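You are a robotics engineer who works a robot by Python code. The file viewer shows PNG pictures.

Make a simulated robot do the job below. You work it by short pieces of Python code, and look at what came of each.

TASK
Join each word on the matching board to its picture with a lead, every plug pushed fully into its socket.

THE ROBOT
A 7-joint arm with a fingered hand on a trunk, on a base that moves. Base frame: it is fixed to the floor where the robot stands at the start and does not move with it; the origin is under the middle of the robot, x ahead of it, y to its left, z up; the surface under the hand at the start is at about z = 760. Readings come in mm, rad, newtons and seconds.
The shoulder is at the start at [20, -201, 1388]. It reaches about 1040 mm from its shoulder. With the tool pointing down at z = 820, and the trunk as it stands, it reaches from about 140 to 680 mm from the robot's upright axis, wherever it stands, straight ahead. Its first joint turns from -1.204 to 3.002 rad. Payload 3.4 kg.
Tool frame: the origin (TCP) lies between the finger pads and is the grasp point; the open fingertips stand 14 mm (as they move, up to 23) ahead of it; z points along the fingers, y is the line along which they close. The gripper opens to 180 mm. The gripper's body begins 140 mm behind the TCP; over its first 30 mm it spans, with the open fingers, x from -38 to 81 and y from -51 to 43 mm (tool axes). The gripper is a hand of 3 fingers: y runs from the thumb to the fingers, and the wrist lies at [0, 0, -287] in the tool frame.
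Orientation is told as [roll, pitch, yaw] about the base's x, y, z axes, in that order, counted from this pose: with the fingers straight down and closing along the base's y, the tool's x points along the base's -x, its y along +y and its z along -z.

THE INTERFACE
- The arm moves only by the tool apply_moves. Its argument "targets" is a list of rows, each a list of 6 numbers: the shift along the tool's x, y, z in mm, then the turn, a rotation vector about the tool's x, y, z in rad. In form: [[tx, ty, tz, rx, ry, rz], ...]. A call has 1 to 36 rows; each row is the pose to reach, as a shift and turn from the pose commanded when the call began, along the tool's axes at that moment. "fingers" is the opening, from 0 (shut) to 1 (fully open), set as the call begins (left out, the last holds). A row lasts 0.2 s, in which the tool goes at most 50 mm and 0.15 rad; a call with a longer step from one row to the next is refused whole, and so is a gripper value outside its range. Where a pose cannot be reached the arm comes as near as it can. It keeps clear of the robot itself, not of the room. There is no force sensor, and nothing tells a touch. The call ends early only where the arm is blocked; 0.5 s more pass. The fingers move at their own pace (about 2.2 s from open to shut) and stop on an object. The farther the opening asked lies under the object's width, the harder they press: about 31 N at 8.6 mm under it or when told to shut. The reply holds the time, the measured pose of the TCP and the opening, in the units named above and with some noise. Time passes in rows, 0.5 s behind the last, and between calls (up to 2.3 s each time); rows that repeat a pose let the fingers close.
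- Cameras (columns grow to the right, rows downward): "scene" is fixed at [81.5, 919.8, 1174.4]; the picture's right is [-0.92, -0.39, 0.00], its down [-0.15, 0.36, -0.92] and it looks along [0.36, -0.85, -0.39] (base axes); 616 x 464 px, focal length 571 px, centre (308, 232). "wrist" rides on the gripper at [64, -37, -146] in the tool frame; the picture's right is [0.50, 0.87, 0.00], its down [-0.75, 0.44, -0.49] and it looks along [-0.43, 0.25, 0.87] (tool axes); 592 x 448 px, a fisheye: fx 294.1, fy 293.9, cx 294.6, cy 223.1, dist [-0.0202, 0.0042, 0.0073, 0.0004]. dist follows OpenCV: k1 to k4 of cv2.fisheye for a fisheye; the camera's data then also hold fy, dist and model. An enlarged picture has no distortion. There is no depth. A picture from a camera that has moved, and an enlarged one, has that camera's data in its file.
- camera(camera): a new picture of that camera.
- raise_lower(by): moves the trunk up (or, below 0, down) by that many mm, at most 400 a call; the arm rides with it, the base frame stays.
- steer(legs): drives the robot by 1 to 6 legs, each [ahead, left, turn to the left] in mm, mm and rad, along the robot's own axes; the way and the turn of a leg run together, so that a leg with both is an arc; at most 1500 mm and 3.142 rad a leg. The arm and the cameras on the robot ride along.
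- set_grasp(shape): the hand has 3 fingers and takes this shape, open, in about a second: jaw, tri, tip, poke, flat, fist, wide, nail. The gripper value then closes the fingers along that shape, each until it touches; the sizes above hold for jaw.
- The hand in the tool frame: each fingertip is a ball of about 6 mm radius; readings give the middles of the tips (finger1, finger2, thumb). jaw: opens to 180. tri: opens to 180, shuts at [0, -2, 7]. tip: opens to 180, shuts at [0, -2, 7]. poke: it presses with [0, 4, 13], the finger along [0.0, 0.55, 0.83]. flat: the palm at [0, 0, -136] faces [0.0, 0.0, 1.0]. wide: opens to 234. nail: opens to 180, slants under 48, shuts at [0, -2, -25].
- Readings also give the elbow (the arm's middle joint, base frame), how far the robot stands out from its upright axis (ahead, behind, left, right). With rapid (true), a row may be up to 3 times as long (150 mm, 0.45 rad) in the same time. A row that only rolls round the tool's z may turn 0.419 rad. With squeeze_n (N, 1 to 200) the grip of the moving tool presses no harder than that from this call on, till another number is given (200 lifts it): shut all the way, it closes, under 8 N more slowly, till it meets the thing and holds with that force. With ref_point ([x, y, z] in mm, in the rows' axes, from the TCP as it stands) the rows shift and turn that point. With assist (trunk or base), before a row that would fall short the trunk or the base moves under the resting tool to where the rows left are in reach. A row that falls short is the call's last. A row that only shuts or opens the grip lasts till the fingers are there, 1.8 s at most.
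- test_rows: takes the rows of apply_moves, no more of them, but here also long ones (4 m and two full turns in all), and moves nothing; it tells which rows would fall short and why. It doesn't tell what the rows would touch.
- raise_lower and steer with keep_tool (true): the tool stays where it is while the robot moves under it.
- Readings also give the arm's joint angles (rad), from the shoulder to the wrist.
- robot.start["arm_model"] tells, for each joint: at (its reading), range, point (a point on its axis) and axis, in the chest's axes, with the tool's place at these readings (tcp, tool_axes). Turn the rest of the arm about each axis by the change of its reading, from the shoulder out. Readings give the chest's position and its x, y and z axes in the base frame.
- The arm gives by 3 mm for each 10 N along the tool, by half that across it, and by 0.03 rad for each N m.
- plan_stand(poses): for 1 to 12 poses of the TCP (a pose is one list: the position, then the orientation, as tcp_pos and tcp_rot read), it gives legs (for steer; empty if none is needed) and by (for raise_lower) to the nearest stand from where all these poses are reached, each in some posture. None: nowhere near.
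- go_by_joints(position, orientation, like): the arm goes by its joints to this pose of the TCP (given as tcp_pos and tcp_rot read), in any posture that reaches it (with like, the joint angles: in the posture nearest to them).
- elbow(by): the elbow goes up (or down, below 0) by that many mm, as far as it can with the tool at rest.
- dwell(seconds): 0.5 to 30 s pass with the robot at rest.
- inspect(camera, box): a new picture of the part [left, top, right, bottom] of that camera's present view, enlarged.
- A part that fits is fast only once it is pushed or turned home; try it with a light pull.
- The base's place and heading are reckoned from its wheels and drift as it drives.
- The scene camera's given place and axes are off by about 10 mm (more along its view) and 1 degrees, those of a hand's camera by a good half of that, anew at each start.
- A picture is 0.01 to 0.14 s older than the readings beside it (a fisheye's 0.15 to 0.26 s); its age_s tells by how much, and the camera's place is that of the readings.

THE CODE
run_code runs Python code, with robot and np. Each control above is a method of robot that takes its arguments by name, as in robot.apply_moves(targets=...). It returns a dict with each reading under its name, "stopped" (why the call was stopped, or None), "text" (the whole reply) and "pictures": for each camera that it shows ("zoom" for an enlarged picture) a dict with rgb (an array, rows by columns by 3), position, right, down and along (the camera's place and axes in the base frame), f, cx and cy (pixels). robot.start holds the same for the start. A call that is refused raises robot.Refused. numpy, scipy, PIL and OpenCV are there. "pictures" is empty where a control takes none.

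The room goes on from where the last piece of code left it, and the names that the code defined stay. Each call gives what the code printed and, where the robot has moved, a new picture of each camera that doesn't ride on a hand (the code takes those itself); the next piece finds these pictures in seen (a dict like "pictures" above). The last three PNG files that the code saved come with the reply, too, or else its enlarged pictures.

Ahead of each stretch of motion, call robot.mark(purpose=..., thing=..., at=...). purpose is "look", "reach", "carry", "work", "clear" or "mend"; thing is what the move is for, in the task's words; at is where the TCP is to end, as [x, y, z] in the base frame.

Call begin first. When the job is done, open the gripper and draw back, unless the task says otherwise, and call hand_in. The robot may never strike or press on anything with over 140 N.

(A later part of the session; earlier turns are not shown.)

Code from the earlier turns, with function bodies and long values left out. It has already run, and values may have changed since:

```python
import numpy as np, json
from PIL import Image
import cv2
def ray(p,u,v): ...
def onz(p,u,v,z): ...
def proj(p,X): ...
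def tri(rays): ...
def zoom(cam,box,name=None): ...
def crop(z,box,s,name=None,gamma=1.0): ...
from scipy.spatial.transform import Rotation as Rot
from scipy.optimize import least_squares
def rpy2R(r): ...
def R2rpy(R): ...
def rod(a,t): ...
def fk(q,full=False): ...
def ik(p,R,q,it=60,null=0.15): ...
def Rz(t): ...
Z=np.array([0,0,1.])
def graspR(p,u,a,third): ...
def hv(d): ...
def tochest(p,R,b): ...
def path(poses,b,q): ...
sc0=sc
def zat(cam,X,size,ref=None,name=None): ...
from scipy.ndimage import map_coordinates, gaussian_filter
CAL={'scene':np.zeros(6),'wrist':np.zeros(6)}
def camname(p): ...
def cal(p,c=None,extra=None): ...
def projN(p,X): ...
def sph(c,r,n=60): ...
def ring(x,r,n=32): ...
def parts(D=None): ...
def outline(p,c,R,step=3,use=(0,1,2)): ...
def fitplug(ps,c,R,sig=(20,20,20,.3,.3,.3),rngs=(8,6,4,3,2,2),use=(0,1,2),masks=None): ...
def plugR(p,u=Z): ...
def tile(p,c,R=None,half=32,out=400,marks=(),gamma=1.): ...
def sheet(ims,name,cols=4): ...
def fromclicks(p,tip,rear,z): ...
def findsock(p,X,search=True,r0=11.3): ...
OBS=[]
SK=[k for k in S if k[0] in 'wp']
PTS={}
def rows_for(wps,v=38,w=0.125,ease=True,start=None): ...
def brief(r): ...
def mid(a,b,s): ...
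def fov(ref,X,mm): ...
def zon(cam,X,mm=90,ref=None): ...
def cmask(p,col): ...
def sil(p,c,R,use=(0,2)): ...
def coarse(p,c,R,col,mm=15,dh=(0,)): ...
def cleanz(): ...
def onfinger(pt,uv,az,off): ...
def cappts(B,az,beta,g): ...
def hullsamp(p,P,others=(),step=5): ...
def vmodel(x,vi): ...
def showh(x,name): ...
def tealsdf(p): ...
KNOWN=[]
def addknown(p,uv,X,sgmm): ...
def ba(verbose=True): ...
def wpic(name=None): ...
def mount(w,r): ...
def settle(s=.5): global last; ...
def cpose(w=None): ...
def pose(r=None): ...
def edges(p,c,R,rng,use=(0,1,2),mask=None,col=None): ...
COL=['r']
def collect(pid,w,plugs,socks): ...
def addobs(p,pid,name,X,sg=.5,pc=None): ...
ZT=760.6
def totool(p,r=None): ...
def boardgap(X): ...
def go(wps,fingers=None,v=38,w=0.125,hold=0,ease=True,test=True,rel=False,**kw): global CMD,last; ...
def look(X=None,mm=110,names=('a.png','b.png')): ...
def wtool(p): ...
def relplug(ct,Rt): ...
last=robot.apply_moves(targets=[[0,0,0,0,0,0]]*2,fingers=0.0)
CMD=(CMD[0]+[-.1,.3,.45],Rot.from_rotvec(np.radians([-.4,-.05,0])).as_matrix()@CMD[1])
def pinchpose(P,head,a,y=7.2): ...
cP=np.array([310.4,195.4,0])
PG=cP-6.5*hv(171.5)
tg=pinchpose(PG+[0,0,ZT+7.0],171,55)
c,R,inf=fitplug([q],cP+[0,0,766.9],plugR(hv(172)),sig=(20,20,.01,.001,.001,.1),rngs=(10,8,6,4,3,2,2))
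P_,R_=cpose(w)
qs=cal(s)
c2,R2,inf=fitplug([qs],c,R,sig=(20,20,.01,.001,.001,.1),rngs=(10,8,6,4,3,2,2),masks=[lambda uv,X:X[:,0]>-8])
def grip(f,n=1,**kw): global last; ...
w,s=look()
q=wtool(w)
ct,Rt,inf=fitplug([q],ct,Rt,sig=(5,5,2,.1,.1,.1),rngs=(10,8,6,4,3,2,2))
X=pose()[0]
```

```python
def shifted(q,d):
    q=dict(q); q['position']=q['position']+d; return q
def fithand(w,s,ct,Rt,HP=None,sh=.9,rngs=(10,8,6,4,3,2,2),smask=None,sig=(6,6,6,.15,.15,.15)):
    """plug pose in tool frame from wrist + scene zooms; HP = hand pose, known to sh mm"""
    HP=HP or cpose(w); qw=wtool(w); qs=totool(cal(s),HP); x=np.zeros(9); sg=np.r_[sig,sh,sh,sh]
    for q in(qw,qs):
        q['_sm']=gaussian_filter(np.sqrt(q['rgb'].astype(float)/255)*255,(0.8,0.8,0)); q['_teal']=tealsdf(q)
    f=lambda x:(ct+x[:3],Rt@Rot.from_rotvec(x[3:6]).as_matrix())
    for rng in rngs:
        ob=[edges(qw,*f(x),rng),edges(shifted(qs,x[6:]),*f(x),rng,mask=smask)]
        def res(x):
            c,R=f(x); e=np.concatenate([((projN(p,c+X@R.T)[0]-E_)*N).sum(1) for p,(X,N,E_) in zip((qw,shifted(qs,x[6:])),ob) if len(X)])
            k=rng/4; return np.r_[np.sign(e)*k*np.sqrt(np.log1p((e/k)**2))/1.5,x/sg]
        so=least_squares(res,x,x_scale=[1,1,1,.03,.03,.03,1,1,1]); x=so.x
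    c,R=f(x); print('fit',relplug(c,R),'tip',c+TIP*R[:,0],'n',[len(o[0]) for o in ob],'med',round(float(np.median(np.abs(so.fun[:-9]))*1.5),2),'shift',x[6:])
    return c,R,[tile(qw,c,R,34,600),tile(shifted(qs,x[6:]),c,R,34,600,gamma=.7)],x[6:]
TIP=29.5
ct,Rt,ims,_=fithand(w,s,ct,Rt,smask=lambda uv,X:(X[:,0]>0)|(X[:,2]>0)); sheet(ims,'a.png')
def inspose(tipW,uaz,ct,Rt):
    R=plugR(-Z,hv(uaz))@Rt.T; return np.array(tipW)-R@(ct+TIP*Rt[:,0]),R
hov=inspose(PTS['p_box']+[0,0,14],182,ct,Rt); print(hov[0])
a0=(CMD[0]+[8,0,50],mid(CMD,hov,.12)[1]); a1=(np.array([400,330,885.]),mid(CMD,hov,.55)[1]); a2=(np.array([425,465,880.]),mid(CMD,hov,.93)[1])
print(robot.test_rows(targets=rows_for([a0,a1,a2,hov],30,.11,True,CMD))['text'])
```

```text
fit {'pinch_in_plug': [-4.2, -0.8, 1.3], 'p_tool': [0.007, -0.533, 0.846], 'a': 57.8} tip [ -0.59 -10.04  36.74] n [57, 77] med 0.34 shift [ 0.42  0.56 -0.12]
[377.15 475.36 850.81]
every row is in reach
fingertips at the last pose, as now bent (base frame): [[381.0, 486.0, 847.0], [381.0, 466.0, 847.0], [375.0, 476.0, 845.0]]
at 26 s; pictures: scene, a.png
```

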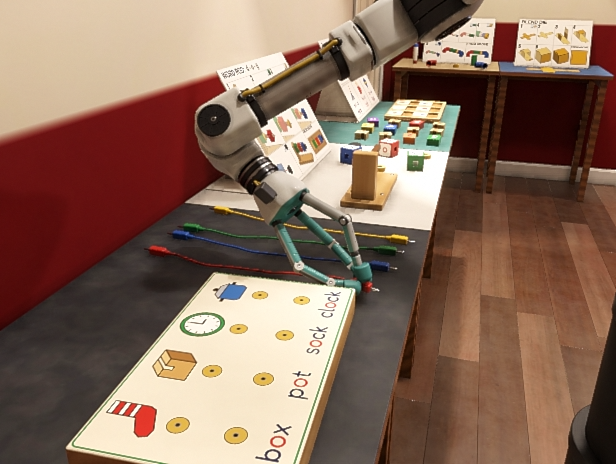

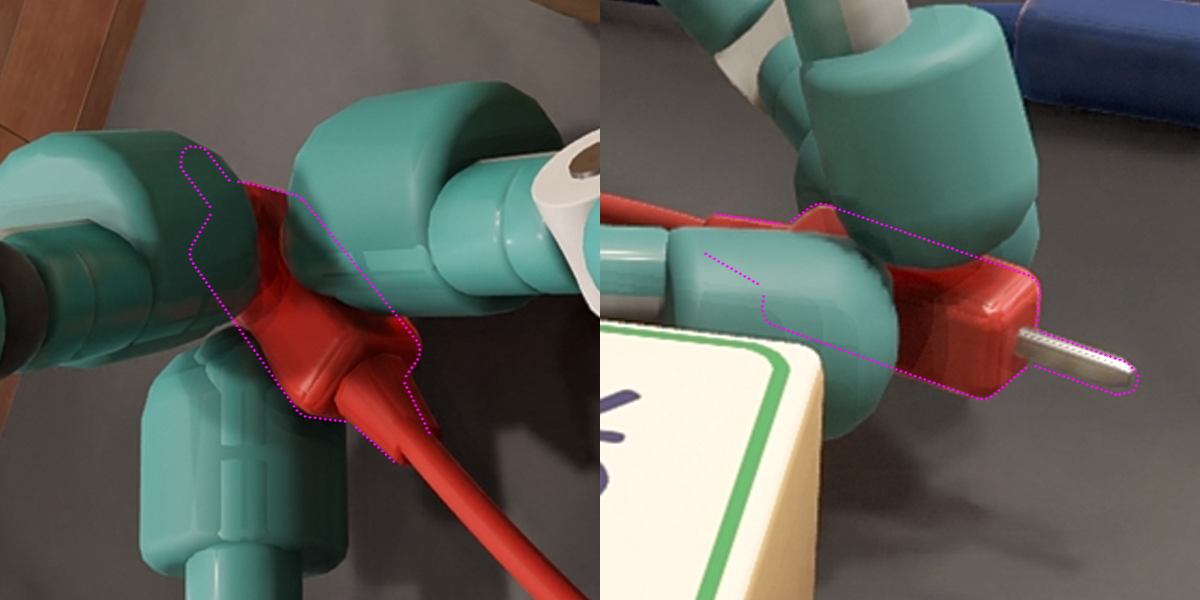

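```python
robot.mark(purpose='carry',thing='red lead, first plug to the box picture',at=hov[0].round().tolist())
go([a0,a1,a2,hov],v=30,w=.11,rel=True,hold=1)
wf=wpic('c.png')
w=zon('wrist',pose()[0],110); s=zon('scene',PTS['p_box']+[0,0,25],90)
ct,Rt,ims,_=fithand(w,s,ct,Rt); sheet(ims,'a.png')
```

```text
t 31.3 pos [376.6, 476.8, 852.5] rot [0.564, -0.001, -1.549] w 11.9 tips [[10.4, 2.4, 6.5], [-10.2, 2.7, 5.4], [0.2, -4.1, 3.8]] q [0.829, 0.363, -1.871, 2.028, 0.155, -1.639, 1.908] stopped None
   cam pose [375.08 476.91 852.59] err [-2.07  1.55  1.77] [ 0.39 -0.11  0.28] rows 18
fit {'pinch_in_plug': [-3.8, 0.3, -0.1], 'p_tool': [-0.022, -0.528, 0.849], 'a': 58.1} tip [ -0.47 -10.87  35.67] n [53, 70] med 0.43 shift [ 0.54 -0.58  0.47]
at 31 s; pictures: scene, c.png, a.png
```

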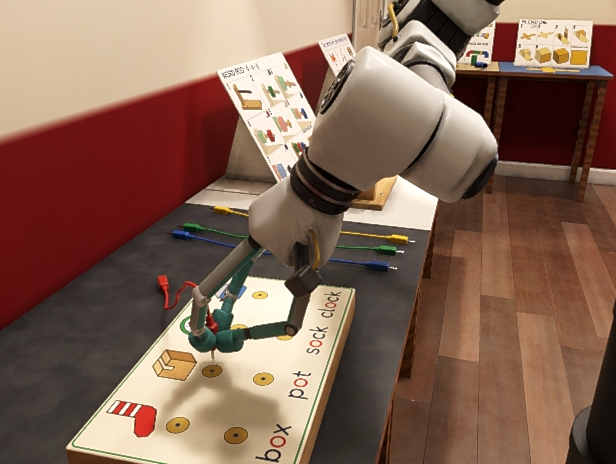

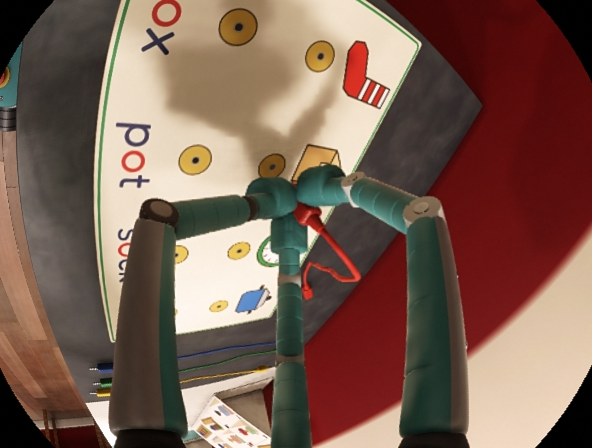

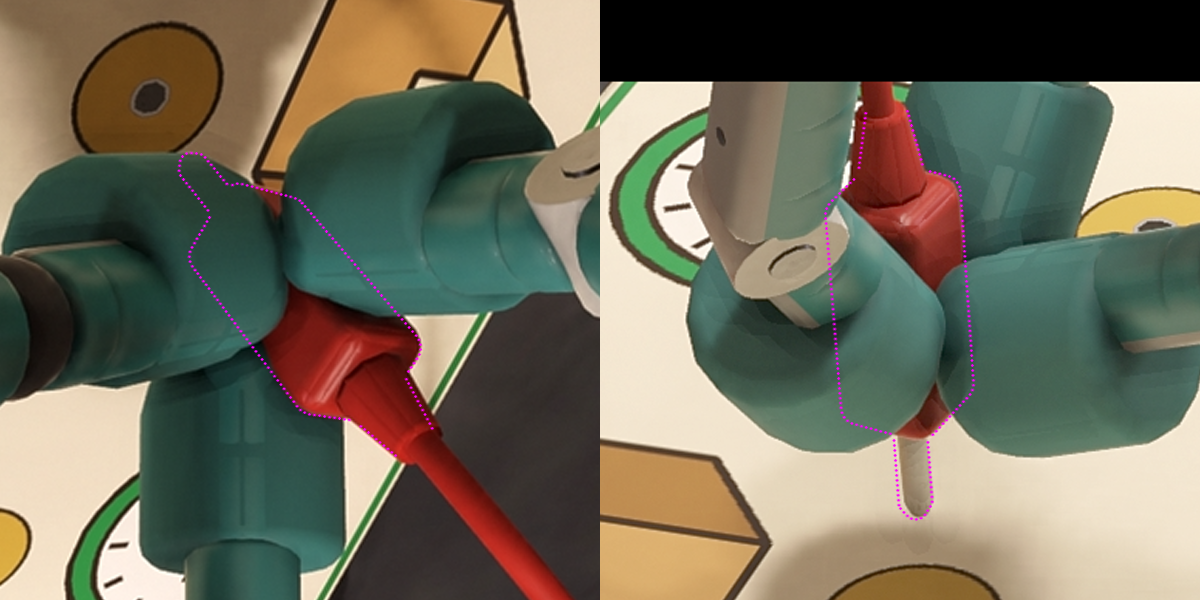

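```python
import inspect as _i
def ba(verbose=True):
    names=sorted({o[2] for o in OBS}); pids=sorted({o[1] for o in OBS if o[1]!='s'})
    def unpack(x):
        return x[:6],x[6:12],x[12:15],x[15:17],{n:x[17+3*i:20+3*i] for i,n in enumerate(names)},{q:x[17+3*len(names)+6*i:23+3*len(names)+6*i] for i,q in enumerate(pids)}
    def res(x,rep=False):
        cs,cw,od,zz,P,E=unpack(x); r=[]; cache={}
        for p,pid,n,uv,sg in OBS:
            X=P[n]; key=(pid,tuple(p['position']))
            if key not in cache: cache[key]=cal(p,cs) if pid=='s' else cal(p,cw,E[pid])
            q=cache[key]
            if pid==0: X=Rz(od[2])@X+[od[0],od[1],0]
            d=X-q['position']; z=d@q['along']
            r.append((np.array([p['cx']+p['f']*(d@q['right'])/z,p['cy']+p['f']*(d@q['down'])/z])-uv)/sg)
        for p,uv,X,sg in KNOWN: r.append((projN(cal(p,cs if camname(p)=='scene' else cw),X)[0][0]-uv)/sg/(2 if camname(p)=='scene' else 1))
        if rep: return np.array(r)
        r=np.concatenate(r); r=np.sign(r)*np.sqrt(4*np.log1p(r*r/4))
        pr=[cs/[12,12,15,.02,.02,.02],cw/[5,5,8,.01,.01,.01],od/[10,10,.015]]+[E[q]/[.8,.8,.8,.0015,.0015,.0015] for q in pids]
        pr.append([(P[n][2]-zz[0 if n[1]=='_' else 1])/.15 for n in names if n[1] in '_NF'])
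        return np.concatenate([r]+pr)
    x0=np.r_[CAL['scene'],CAL['wrist'],0,0,0,PTS['p_pot'][2],PTS['rN'][2],np.concatenate([PTS[n] for n in names]),np.zeros(6*len(pids))]
    s=least_squares(res,x0,x_scale='jac',max_nfev=30); cs,cw,od,zz,P,E=unpack(s.x)
    CAL['scene'],CAL['wrist']=cs.copy(),cw.copy(); PTS.update({k:v.copy() for k,v in P.items()})
    sd=np.sqrt(np.diag(np.linalg.inv(s.jac.T@s.jac))); SD=unpack(sd)
    if verbose:
        print('scene',cs[:3],np.degrees(cs[3:]),'wrist',cw[:3],np.degrees(cw[3:]),'sd',SD[1][:3],np.degrees(SD[1][3:]),'z',zz,SD[3])
        rr=res(s.x,True); print('rms',np.sqrt((rr**2).mean()),[(o[1],o[2],e.round(1)) for o,e in zip(OBS,rr) if np.abs(e).max()>2],'known',rr[len(OBS):].round(1).tolist())
        print({k:np.r_[v[:3],np.degrees(v[3:])].round(2).tolist() for k,v in E.items()})
        if verbose>1:
            for n in names: print(n,P[n],SD[4][n])
    return zz,E
collect(4,wf,[],['p_box','w_pot','w_box','p_sock','p_clock','p_pot'])
zz,E=ba(2)
def handpose(w,e):
    q=cal(w,None,e); q0_=totool(cal(w),cpose(w)); M=np.c_[q['right'],q['down'],q['along']]; M0=np.c_[q0_['right'],q0_['down'],q0_['along']]
    R=M@M0.T; return q['position']-R@q0_['position'],R
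HP=handpose(wf,E[4]); print('HP',HP[0],'CMD',CMD[0],np.degrees(Rot.from_matrix(HP[1]@CMD[1].T).as_rotvec()))
s=zon('scene',PTS['p_box']+[0,0,28],90)
ct,Rt,ims,_=fithand(w,s,ct,Rt,HP,sh=.25); sheet(ims,'a.png')
tipW=HP[0]+HP[1]@(ct+TIP*Rt[:,0]); print('tip-socket',tipW-PTS['p_box'],'axis',HP[1]@Rt[:,0]*57.3)
```

```text
p_box [-0.68  1.75  0.  ] 74 0.04 10.6
w_pot [-0.46  1.81  0.  ] 90 0.03 10.67
w_box [-0.38  1.85  0.  ] 90 0.03 10.68
p_sock [-0.7   1.52  0.  ] 90 0.05 10.6
p_clock [-0.62  1.73  0.  ] 90 0.03 10.63
p_pot [-0.55  1.38  0.  ] 90 0.06 10.66
scene [ -2.8  -13.42  12.31] [-0.16 -0.24 -0.63] wrist [ 0.36  1.63 -8.11] [ 0.06  0.16 -0.17] sd [0.49 0.45 0.89] [0.07 0.08 0.1 ] z [799.65 766.19] [0.74 0.82]
rms 0.28521720800820133 [] known [[-0.3, 0.0], [0.5, -0.1], [0.2, 0.6], [-0.7, -0.5]]
{0: [0.02, 0.02, -0.04, -0.0, 0.01, 0.01], 1: [-0.51, 0.09, 0.09, -0.03, -0.05, 0.01], 2: [-0.15, -0.0, -0.49, 0.04, -0.01, -0.0], 3: [0.42, -0.71, 0.23, -0.0, 0.03, -0.04], 4: [-0.02, 0.26, 0.21, 0.01, 0.01, 0.02]}
bF [685.96 115.73 766.19] [0.95 0.78 0.83]
bN [315.99  87.59 766.18] [0.6  0.64 0.82]
gF [688.39  78.29 766.2 ] [0.98 0.8  0.83]
gN [321.54  22.92 766.27] [0.64 0.71 0.82]
p_box [388.46 476.19 799.66] [0.72 0.85 0.76]
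p_clock [404.17 391.31 799.65] [0.59 0.72 0.74]
p_pot [419.89 306.52 799.69] [0.51 0.61 0.74]
p_sock [372.73 561.04 799.65] [0.81 1.   0.75]
rF [686.09 190.5  766.19] [0.94 0.83 0.82]
rN [314.82 196.77 766.17] [0.59 0.61 0.83]
w_box [315.43 550.36 799.61] [0.81 0.98 0.75]
w_clock [362.57 295.84 799.68] [0.53 0.6  0.74]
w_pot [331.15 465.48 799.65] [0.7  0.83 0.76]
w_sock [346.86 380.63 799.65] [0.61 0.71 0.74]
yF [686.63 -25.92 766.17] [1.05 0.91 0.83]
yN [315.43 -31.23 766.16] [0.7  0.79 0.82]
HP [375.24 476.65 852.61] CMD [377.15 475.36 850.81] [ 0.41 -0.11  0.28]
fit {'pinch_in_plug': [-4.5, -0.1, 0.9], 'p_tool': [-0.021, -0.54, 0.842], 'a': 57.3} tip [ -0.71 -10.78  36.61] n [59, 74] med 0.41 shift [ 0.02 -0.1   0.02]
tip-socket [-2.73 -0.01 16.26] axis [ -0.3   -1.19 -57.29]
at 31 s; pictures: a.png
```

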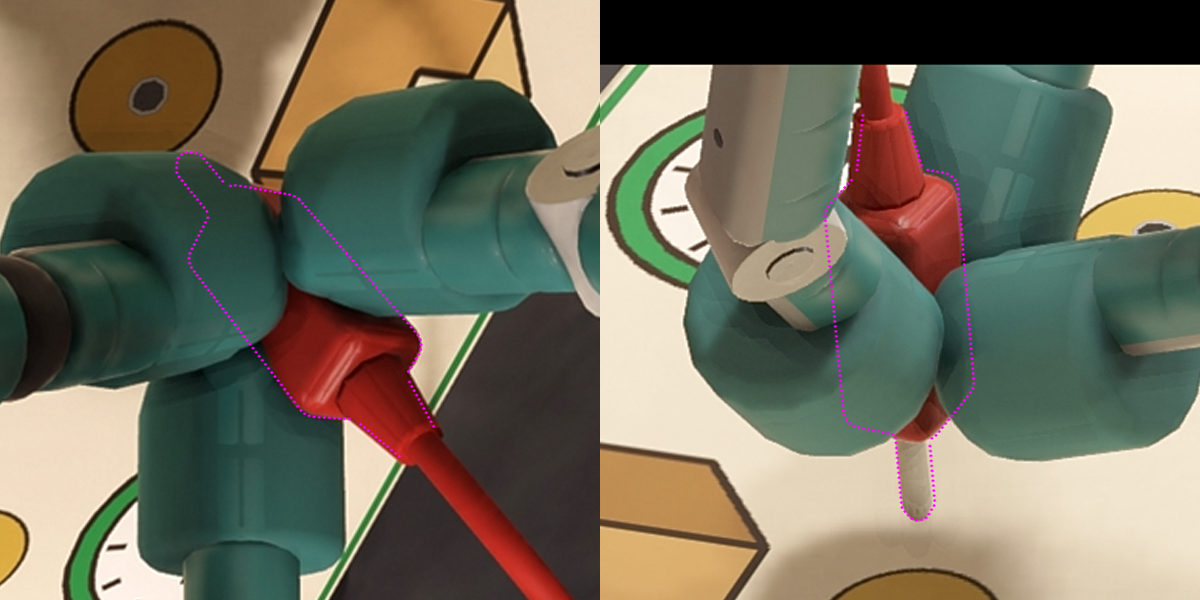

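```python
USED=set()
def locate(wf,socks=None,verbose=False):
    ob=[]
    for k in (socks or SK):
        u,v=proj(cal(wf),PTS[k])
        if not(25<u<567 and 20<v<428) or np.hypot(u-295,v-223)>260 or np.linalg.norm(PTS[k]-wf['position'])>380: continue
        p=zon('wrist',PTS[k],70,wf); q=cal(p); X,n,e,r_=findsock(q,PTS[k],r0=10.65)
        if n<45 or np.linalg.norm(X-PTS[k])>6:
            X,n,e,r_=findsock(q,PTS[k],search=False,r0=10.65)
        if verbose: print(k,X-PTS[k],n,round(e,2))
        if n>=45 and e<.15 and np.linalg.norm(X-PTS[k])<6: uv,z=projN(q,X); ob.append((p,k,uv[0],.1*p['f']/z[0]))
    def res(e): return np.concatenate([(projN(cal(p,None,e),PTS[k])[0][0]-uv)/sg for p,k,uv,sg in ob]+[e/[.8,.8,.8,.0012,.0012,.0012]])
    so=least_squares(res,np.zeros(6),x_scale=[1,1,1,.002,.002,.002]); print('located by',[o[1] for o in ob],'corr',so.x[:3],'max res',np.abs(so.fun[:-6]).max().round(1) if ob else None)
    return handpose(wf,so.x),len(ob)
def measure(k,name='a.png',**kw):
    global ct,Rt,HP,tipW,w,s,wf
    wf=wpic(); HP,n=locate(wf); c=HP[0]+HP[1]@ct
    w=zon('wrist',HP[0],110,wf); s=zon('scene',c+[0,0,-7],90)
    ct,Rt,ims,_=fithand(w,s,ct,Rt,HP,sh=.25 if n>=3 else .6,**kw)
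    tipW=HP[0]+HP[1]@(ct+TIP*Rt[:,0]); d=tipW-PTS[k]; ax=HP[1]@Rt[:,0]
    print('tip-socket',d,'axis deg',ax[:2]*57.3,'HP-CMD',HP[0]-CMD[0])
    ims.append(tile(cal(s),PTS[k]+[0,0,8],None,20,600,marks=[PTS[k],tipW],gamma=.8)); sheet(ims,name,3); return d,ax
def nudge(d,ax=None,**kw):
    R=CMD[1]; p=CMD[0]+np.array(d,float)
    if ax is not None:
        dR=Rot.from_rotvec(np.cross(ax,-Z)).as_matrix(); arm=CMD[1]@(ct+TIP*Rt[:,0]); p=p+arm-dR@arm; R=dR@R
    kw.setdefault('v',6); kw.setdefault('hold',1)
    return go([(p,R)],rel=True,ease=False,test=False,**kw)
robot.mark(purpose='work',thing='red lead, first plug into the box picture socket',at=(CMD[0]+[2.7,0,-31]).round().tolist())
nudge([2.7,0,-14.2],HP[1]@Rt[:,0]*[.7,.7,1],v=8)
d,ax=measure('p_box')
```

```text
t 32.5 pos [377.4, 475.2, 836.4] rot [0.569, 0.012, -1.547] w 12.1 tips [[10.4, 2.4, 6.5], [-10.2, 2.7, 5.4], [0.2, -4.1, 3.8]] q [0.822, 0.368, -1.892, 1.993, 0.131, -1.59, 1.929] stopped None
   cam pose [376.55 475.38 836.43] err [-3.16  0.56 -0.15] [ 0.3  -0.18  0.36] rows 3
located by ['p_pot', 'w_sock', 'p_clock', 'w_pot', 'p_box', 'w_box', 'p_sock'] corr [ 0.51 -0.37 -0.53] max res 0.4
fit {'pinch_in_plug': [-4.7, 0.0, 1.4], 'p_tool': [0.002, -0.546, 0.838], 'a': 56.9} tip [  0.06 -10.67  36.92] n [53, 87] med 0.4 shift [ 0.04 -0.06  0.04]
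tip-socket [-1.11  0.73  0.2 ] axis deg [-0.49  0.87] HP-CMD [-3.27  1.29  0.12]
at 33 s; pictures: scene, a.png
```

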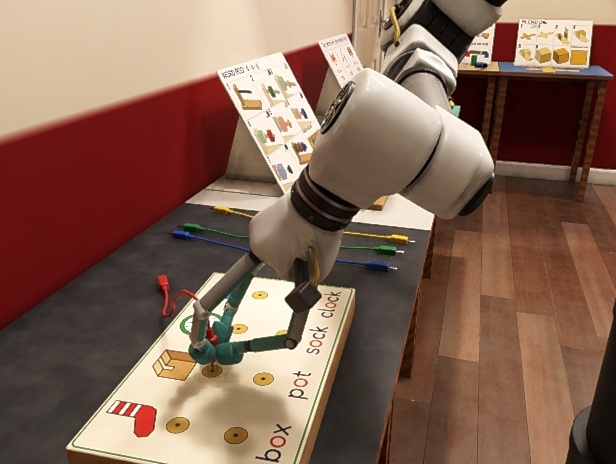

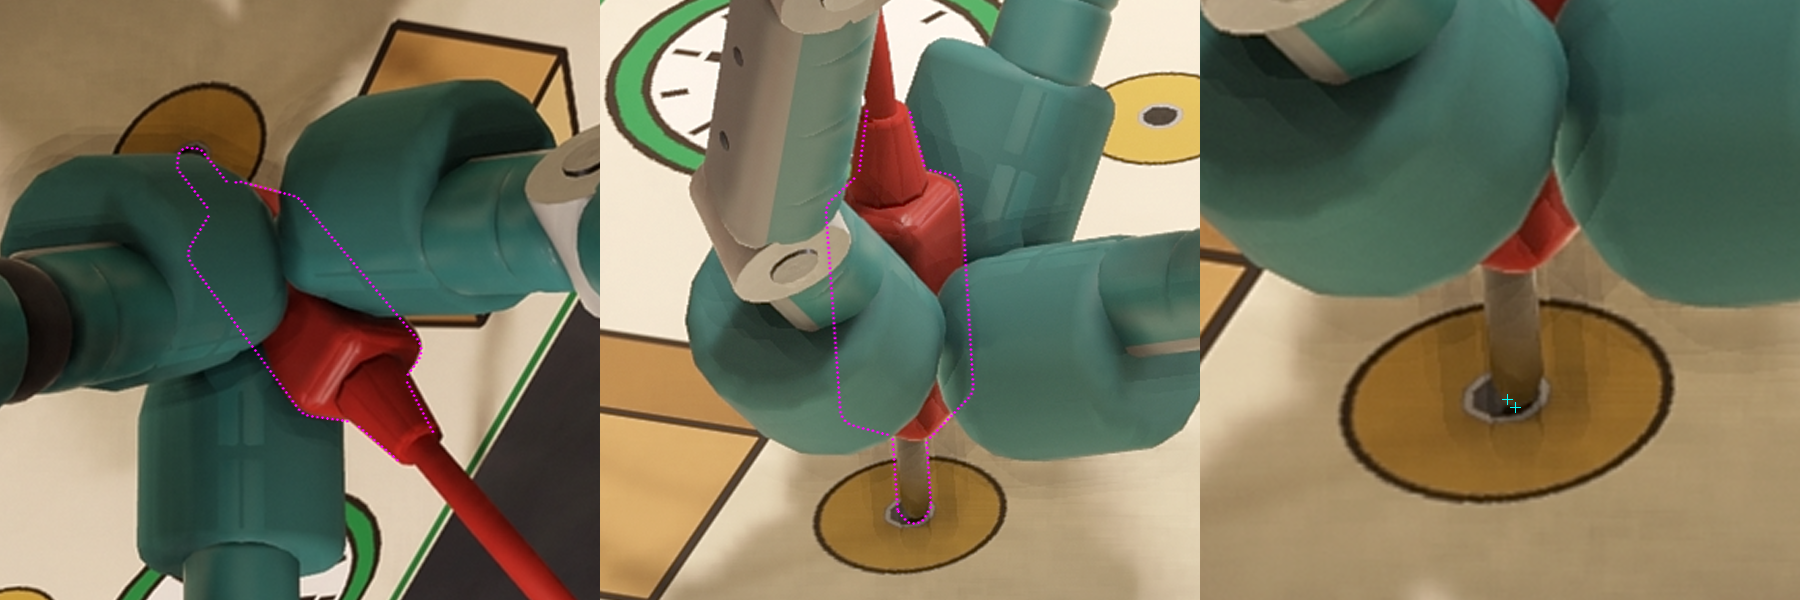

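```python
p0,R0=CMD
go([(p0+[1.0,-.6,0],R0),(p0+[1.0,-.6,-8],R0)],v=2.5,rel=True,ease=False,test=False,hold=0)
d,ax=measure('p_box')
```

```text
t 33.9 pos [380.3, 474.5, 830.1] rot [0.572, 0.013, -1.549] w 12.6 tips [[10.0, 1.5, 5.3], [-10.5, 1.9, 6.9], [1.0, -2.4, 3.2]] q [0.815, 0.374, -1.895, 1.976, 0.122, -1.571, 1.927] stopped None
   cam pose [377.99 473.2  830.21] err [-2.73 -1.02  1.63] [ 0.28 -0.21  0.34] rows 4
located by ['p_pot', 'w_sock', 'p_clock', 'w_pot', 'w_box', 'p_sock'] corr [ 1.29 -0.45 -0.79] max res 0.8
fit {'pinch_in_plug': [-4.8, -0.2, 1.0], 'p_tool': [0.044, -0.566, 0.823], 'a': 55.5} tip [  1.3  -11.78  36.34] n [53, 62] med 0.38 shift [ 0.05 -0.1   0.06]
tip-socket [-0.5   0.51 -5.67] axis deg [-1.89  3.31] HP-CMD [-2.4   0.44  2.34]
at 34 s; pictures: scene, a.png
```

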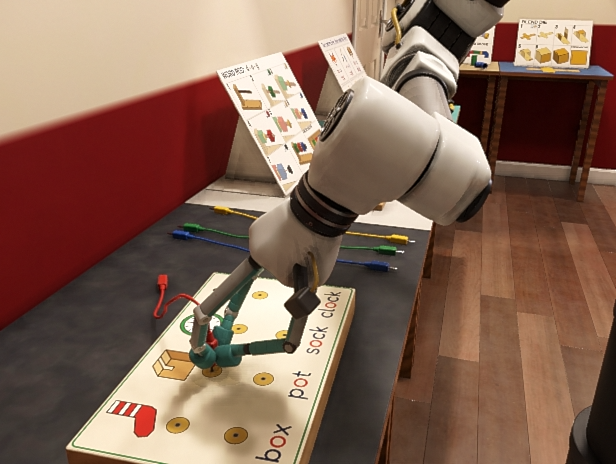

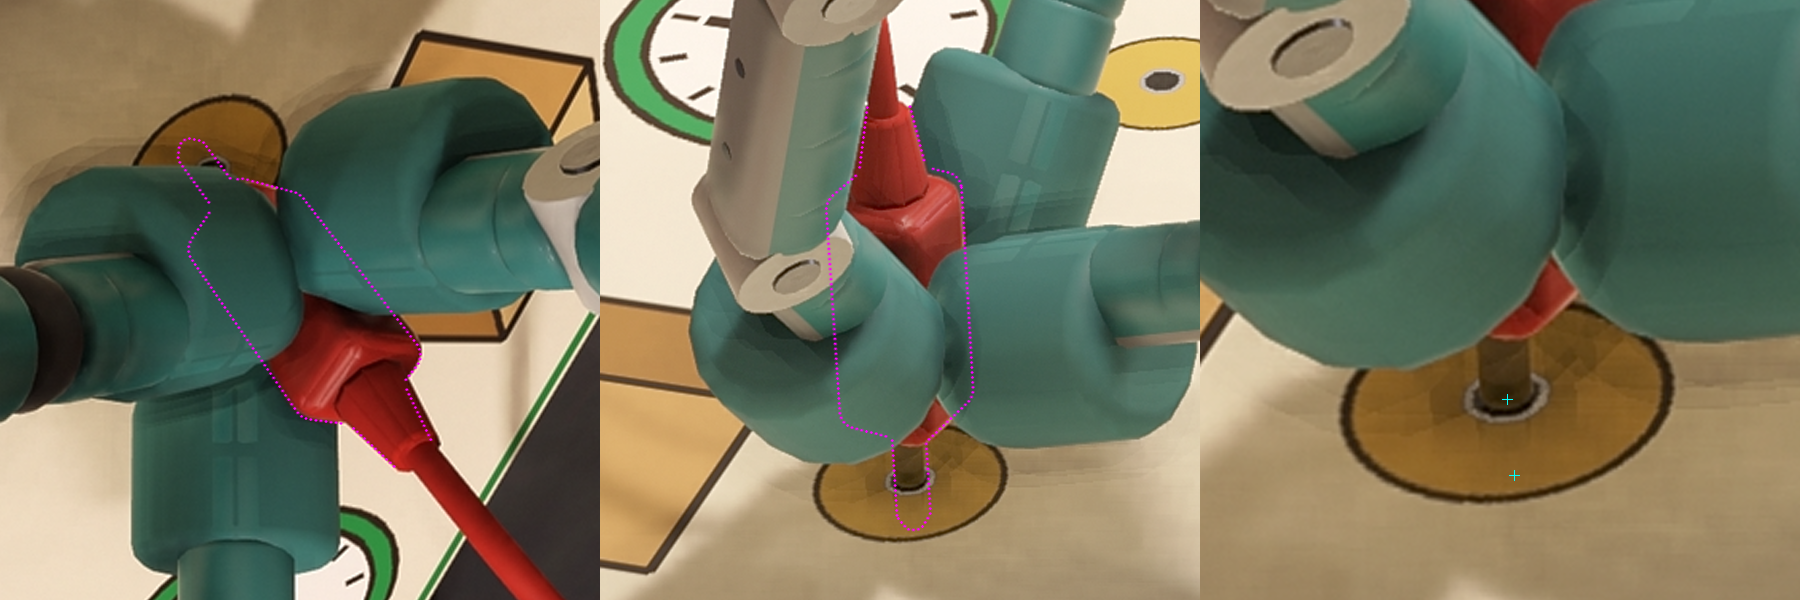

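```python
p0,R0=CMD
go([(p0+[-.4,1.0,-3],R0),(p0+[-.4,1.0,-12],R0)],v=4,rel=True,ease=False,test=False,hold=0)
d,ax=measure('p_box')
```

```text
t 35.3 pos [377.7, 475.9, 820.6] rot [0.572, 0.012, -1.547] w 12.3 tips [[10.4, 2.7, 6.2], [-9.8, 3.3, 5.8], [1.0, -2.4, 3.2]] q [0.801, 0.363, -1.899, 1.946, 0.11, -1.557, 1.929] stopped None
   cam pose [377.17 476.11 820.73] err [-3.15  0.89  4.15] [ 0.37 -0.27  0.31] rows 4
located by ['p_pot', 'w_sock', 'p_clock', 'w_pot', 'w_box', 'p_sock'] corr [ 0.17 -0.35 -0.37] max res 0.5
fit {'pinch_in_plug': [-3.2, -0.2, 1.8], 'p_tool': [-0.024, -0.526, 0.85], 'a': 58.2} tip [-0.98 -8.88 36.29] n [44, 64] med 0.35 shift [-0.02 -0.   -0.03]
tip-socket [  0.71   0.18 -14.14] axis deg [ 0.97 -0.6 ] HP-CMD [-3.3   1.37  4.27]
at 35 s; pictures: scene, a.png
```

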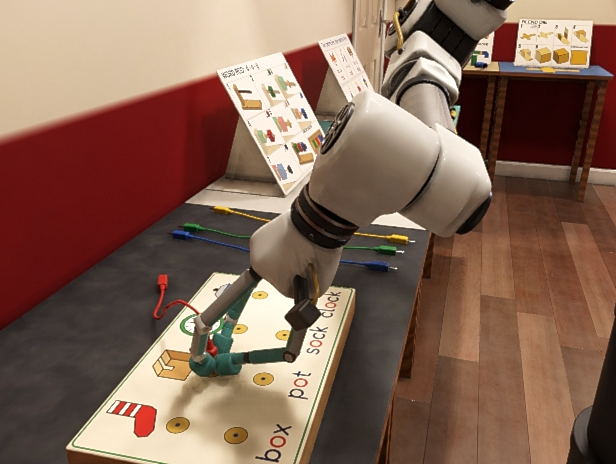

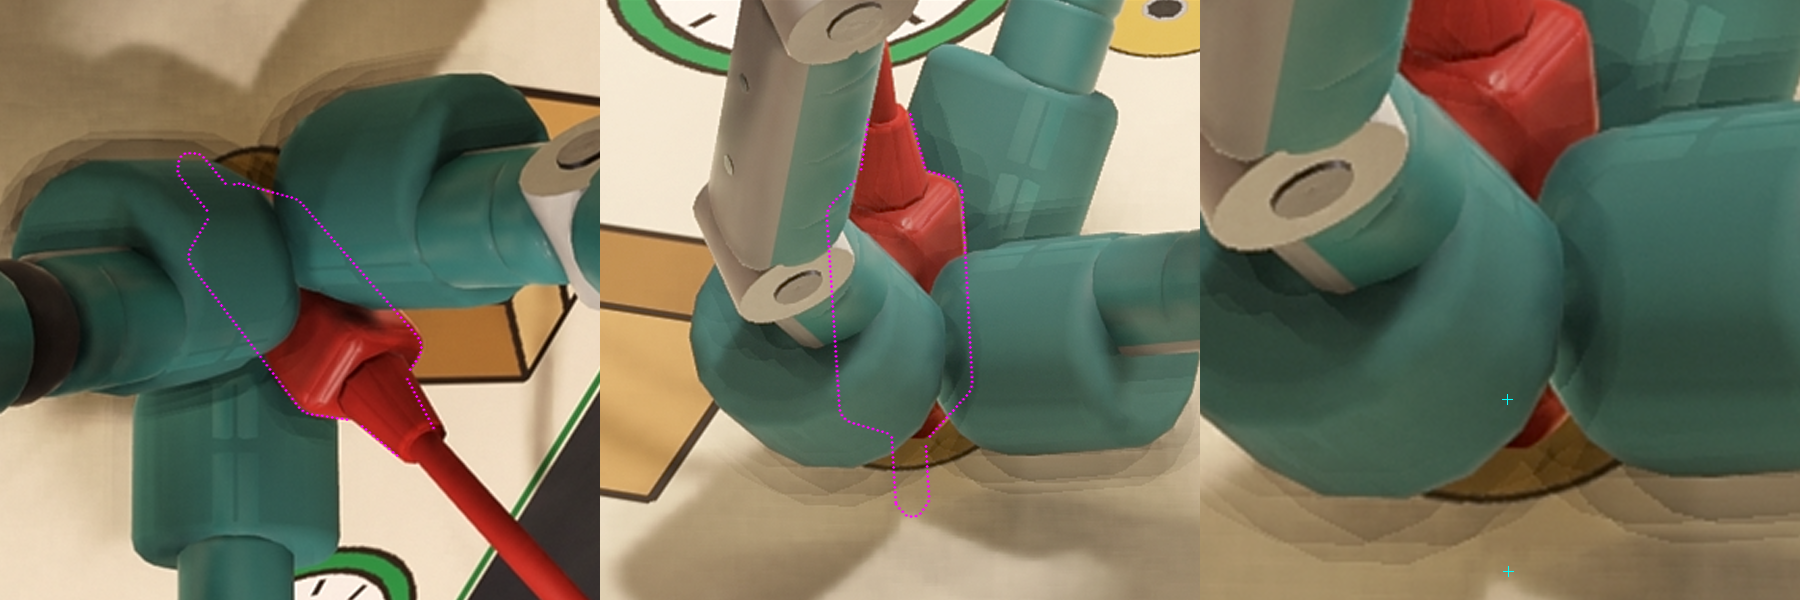

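```python
nudge([0,0,-4],v=2,hold=0)
d,ax=measure('p_box')
```

```text
t 36.3 pos [377.1, 475.7, 819.1] rot [0.575, 0.016, -1.549] w 13.4 tips [[9.6, 3.7, 5.1], [-9.9, 3.2, 6.5], [0.1, -1.1, 1.8]] q [0.798, 0.361, -1.899, 1.941, 0.105, -1.552, 1.93] stopped None
   cam pose [376.65 476.73 821.03] err [-3.67  1.51  8.45] [ 0.41 -0.5   0.29] rows 2
located by ['p_pot', 'w_sock', 'p_clock', 'w_pot', 'w_box', 'p_sock'] corr [-0.97 -0.87  0.86] max res 0.5
fit {'pinch_in_plug': [-2.1, -0.4, 2.2], 'p_tool': [-0.017, -0.523, 0.852], 'a': 58.5} tip [-0.94 -7.88 35.54] n [52, 62] med 0.42 shift [ 0.01 -0.09  0.02]
tip-socket [  0.68   0.32 -14.36] axis deg [ 1.38 -0.07] HP-CMD [-3.88  1.44  6.85]
at 36 s; pictures: scene, a.png
```

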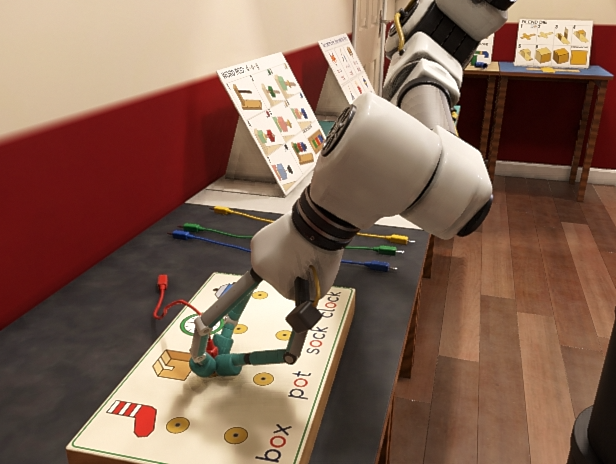

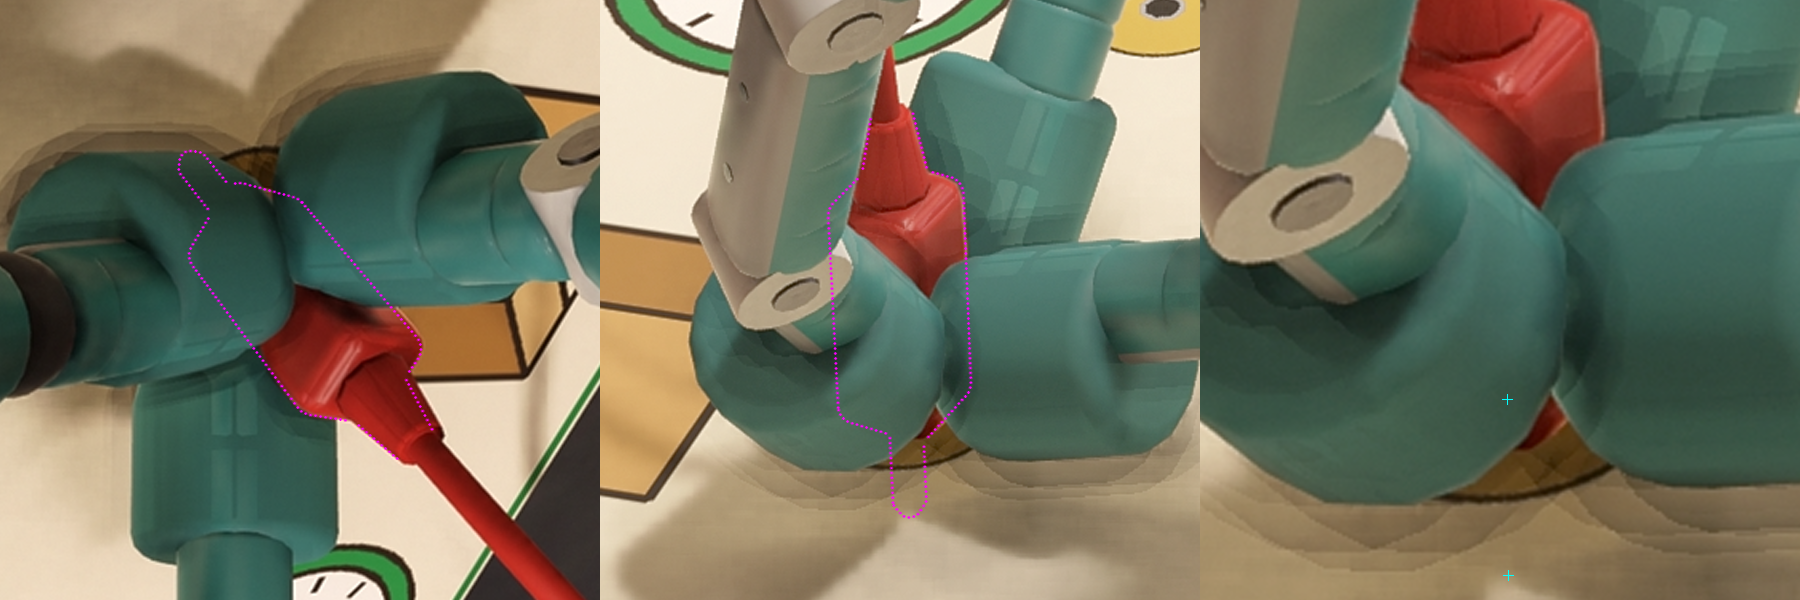

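```python
nudge([-1,0,7.5],v=4,hold=0)
d,ax=measure('p_box')
def findflat(col,uv,head,z=766.2,name='b.png',dh=range(-30,31,10)):
    COL[0]=col; X=onz(cal(sc0),*uv,z); s=zon('scene',X,120); q=cal(s)
    c,R,sc_=coarse(q,X,plugR(hv(head)),col,15,dh); c,R,inf=fitplug([q],c,R,sig=(20,20,.01,.001,.001,.3),rngs=(8,6,4,3,2,2))
    h=np.degrees(np.arctan2(R[1,0],R[0,0])); print('flat',c,round(h,1),round(float(sc_),2),inf); sheet([tile(q,c,R,45,600,gamma=.7)],name); return c,h
c2,h2=findflat('r',(163,283),-60)
zoom('scene',[120,240,280,360],'c.png');
```

```text
t 37.3 pos [377.4, 476.1, 821.3] rot [0.567, 0.01, -1.55] w 12.2 tips [[10.3, 2.9, 5.1], [-9.9, 3.2, 6.5], [-0.2, -2.3, 3.3]] q [0.799, 0.365, -1.894, 1.951, 0.112, -1.562, 1.925] stopped None
   cam pose [376.02 475.8  822.  ] err [-3.3   0.58  1.92] [ 0.18 -0.1   0.27] rows 2
located by ['p_pot', 'w_sock', 'p_clock', 'w_pot', 'w_box', 'p_sock'] corr [ 0.17 -0.74  0.72] max res 0.7
fit {'pinch_in_plug': [-1.7, 0.7, 1.2], 'p_tool': [0.028, -0.567, 0.823], 'a': 55.5} tip [ 1.56 -9.84 33.88] n [61, 57] med 0.41 shift [-0.01 -0.01 -0.  ]
tip-socket [ -2.05   2.26 -12.41] axis deg [-2.05  2.21] HP-CMD [-2.78  1.06  1.  ]
flat [603.49 280.47 766.2 ] -57.3 0.8 {'n': [70], 'rms': np.float64(0.5182774269249614)}
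at 37 s; pictures: scene, a.png, b.png, c.png
```

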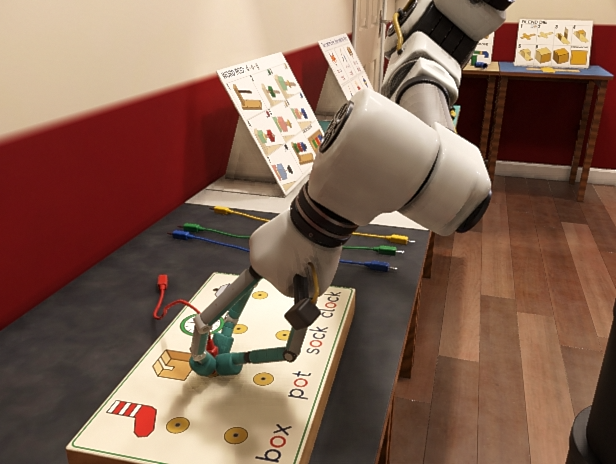

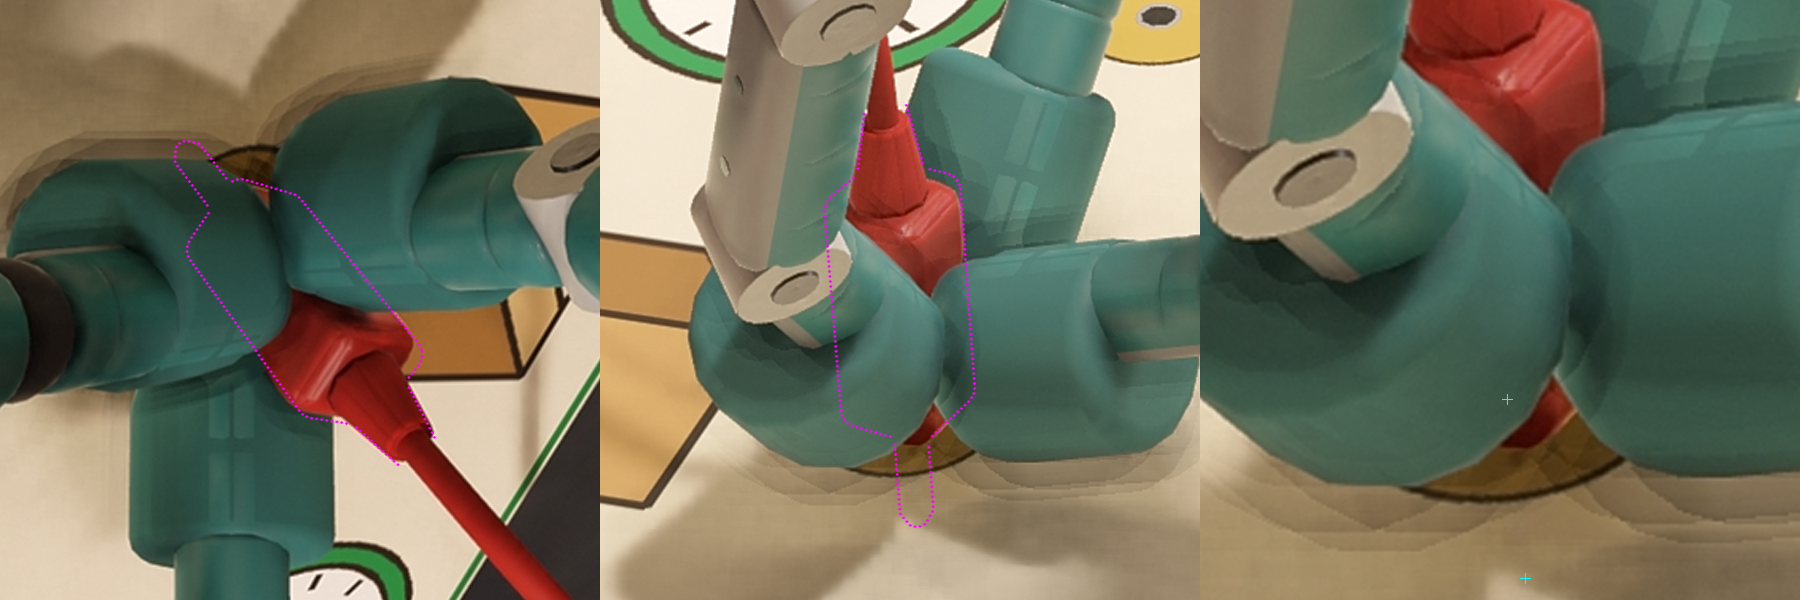

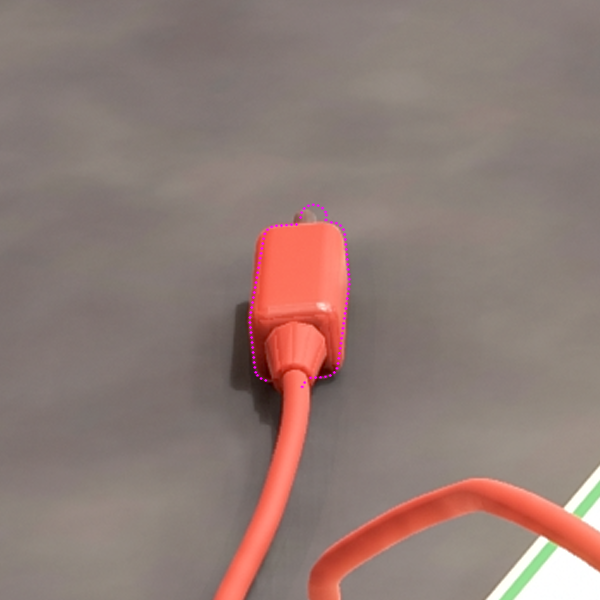

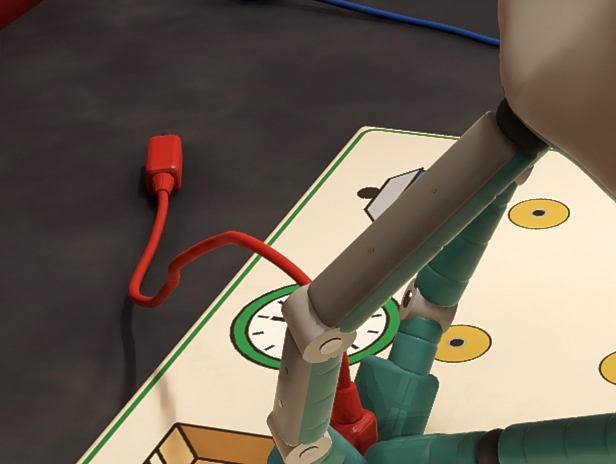

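```python
ZT=760.1
CMD=(HP[0].copy(),HP[1].copy())
tg=pinchpose(c2*[1,1,0]-6.5*hv(h2)+[0,0,ZT+7],h2,55)
b0=(CMD[0]+[-4,0,6],CMD[1]); b1=(CMD[0]-60*CMD[1][:,2]+[0,0,5],CMD[1]); b2=(np.array([440,400,975.]),mid(CMD,tg,.55)[1])
print(robot.test_rows(targets=rows_for([b1,b2,(tg[0]+[0,0,60],tg[1]),tg],38,.125,True,CMD))['text'])
robot.mark(purpose='clear',thing='red lead, first plug',at=b1[0].round().tolist())
grip(0.17)
go([b1,b2],rel=True)
wf=wpic('a.png'); sA=zoom('scene',[100,220,340,400],'b.png'); sB=zon('scene',PTS['p_box']+[0,0,18],90); Image.fromarray(sB['rgb']).save('c.png')
```

```text
every row is in reach
fingertips at the last pose, as now bent (base frame): [[593.0, 279.0, 772.0], [610.0, 289.0, 770.0], [602.0, 283.0, 777.0]]
t 38.9 pos [379.5, 476.1, 821.5] rot [0.57, 0.012, -1.549] w 30.8 tips [[18.9, 9.7, 6.9], [-19.2, 9.9, 6.8], [-0.7, -19.2, 5.6]] q [0.799, 0.365, -1.892, 1.953, 0.11, -1.562, 1.923] stopped None
t 42.3 pos [441.9, 397.7, 973.1] rot [-0.295, -0.455, -0.366] w 30.5 tips [[18.9, 9.7, 6.9], [-19.2, 9.9, 6.8], [0.0, -21.8, 7.9]] q [1.47, 0.232, -1.965, 1.988, 1.161, -1.758, 0.78] stopped None
   cam pose [441.02 400.03 974.64] err [ 1.02  0.03 -0.36] [-0.18  0.   -0.16] rows 14
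at 42 s; pictures: scene, a.png, b.png, c.png
```

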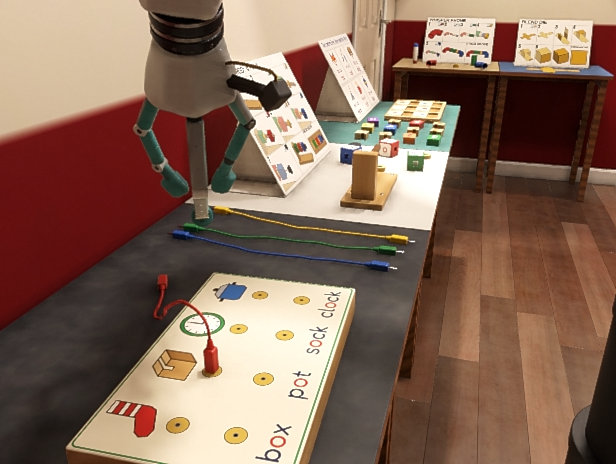

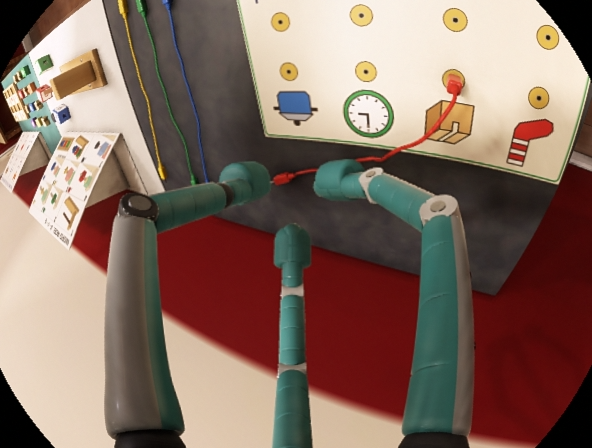

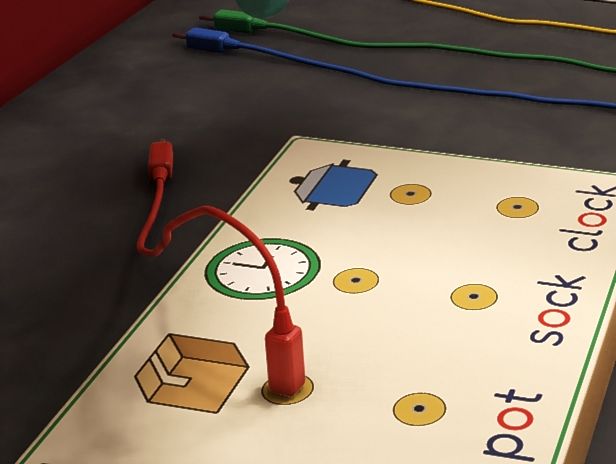

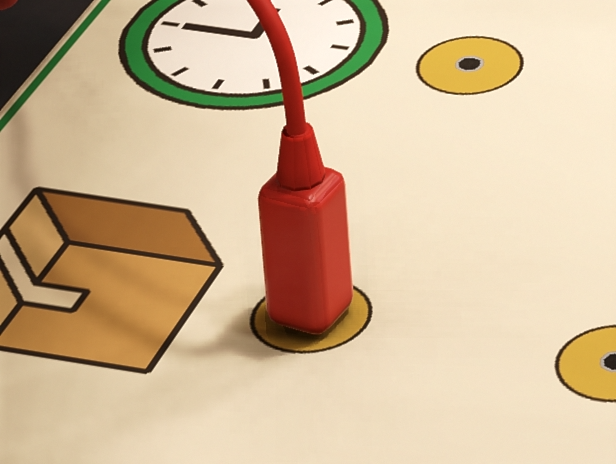

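```python
def seat(k,col,uaz=None,wf=None,mask=None):
    COL[0]=col; s=zon('scene',PTS[k]+[0,0,18],90); q=cal(s); c0=PTS[k]+[0,0,15]; best=None
    for u in (range(0,90,10) if uaz is None else [uaz]):
        c,R,inf=fitplug([q],c0,plugR(-Z,hv(u)),sig=(.2,.2,5,.2,.03,.03),rngs=(8,5,3,2,2),use=(0,2),masks=[mask] if mask else None)
        sc_=inf['n'][0]/(inf['rms']+.3)
        if best is None or sc_>best[0]: best=(sc_,c,R,inf)
    _,c,R,inf=best; print(k,'gap under body',round(float(c[2]-15-PTS[k][2]),2),'xy',(c-PTS[k])[:2],'tilt',R[:2,0]*57.3,inf); return tile(q,c,R,30,600,gamma=.8)
t1=seat('p_box','r')
HP,n=locate(wf); print(HP[0]-CMD[0])
def flat2(col,c,h,wf,HP,smask=None,useS=True):
    COL[0]=col; w=zon('wrist',c,110,wf); qw=wtool(w); 
    q=dict(qw); q['position']=HP[0]+HP[1]@qw['position']
    for k in('right','down','along'): q[k]=HP[1]@qw[k]
    qs=cal(zon('scene',c,110)); ps=[q,qs] if useS else [q]
    c,R,sc_=coarse(q,c,plugR(hv(h)),col,8,(-6,0,6))
    c,R,inf=fitplug(ps,c,R,sig=(20,20,.5,.03,.02,.3),rngs=(8,6,4,3,2,2),masks=[None,smask])
    h=np.degrees(np.arctan2(R[1,0],R[0,0])); print('flat',c,round(h,1),'pitch,roll',np.degrees([R[2,0],R[2,1]]),round(float(sc_),2),inf)
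    return c,h,[tile(q,c,R,36,600,gamma=.7),tile(qs,c,R,36,600,gamma=.7)]
c2,h2,ims=flat2('r',c2,h2,wf,HP); sheet([t1]+ims,'a.png',3)
def cord3d(col,wf,uvs):
    qs=cal(robot.camera(camera='scene')['pictures']['scene']); M=cv2.GaussianBlur(cmask(qs,col),(3,3),0); out=[]
    for uv in uvs:
        o,d=ray(cal(wf),*uv); t=np.arange(100,600,1.); X=o+t[:,None]*d; X=X[(X[:,2]>759)&(X[:,0]<690)]; a,_=projN(qs,X)
        v=map_coordinates(M,[a[:,1],a[:,0]],order=1); i=np.where((v>.3)&(v>=np.roll(v,1))&(v>np.roll(v,-1)))[0]; print(uv,X[i].round().tolist())
cord3d('r',wf,[(452,103),(445,114),(432,133),(415,146),(395,153),(380,159),(365,161),(310,171)])
```

```text
p_box gap under body 0.19 xy [0.11 0.1 ] tilt [ 0.15 -1.09] {'n': [141], 'rms': np.float64(0.3676117832242647)}
located by ['w_clock', 'p_pot', 'p_clock', 'w_pot', 'p_box'] corr [-0.05  0.11  0.63] max res 1.0
[ 1.48 -0.38 -0.62]
flat [603.2  280.67 766.15] -57.0 pitch,roll [-0.56 -2.42] 0.69 {'n': [115, 76], 'rms': np.float64(0.6179816223884252)}
(452, 103) [[393.0, 475.0, 858.0]]
(445, 114) [[401.0, 472.0, 865.0]]
(432, 133) [[418.0, 466.0, 870.0]]
(415, 146) [[438.0, 456.0, 862.0]]
(395, 153) [[459.0, 440.0, 848.0], [460.0, 440.0, 846.0]]
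(380, 159) [[464.0, 429.0, 857.0], [475.0, 427.0, 839.0], [481.0, 426.0, 829.0], [491.0, 424.0, 813.0], [500.0, 423.0, 798.0]]
(365, 161) [[477.0, 414.0, 848.0], [485.0, 412.0, 836.0], [492.0, 410.0, 825.0], [513.0, 405.0, 793.0], [519.0, 404.0, 783.0]]
(310, 171) [[539.0, 343.0, 810.0], [547.0, 339.0, 799.0], [550.0, 337.0, 796.0], [563.0, 331.0, 779.0], [578.0, 323.0, 759.0]]
at 42 s; pictures: a.png
```

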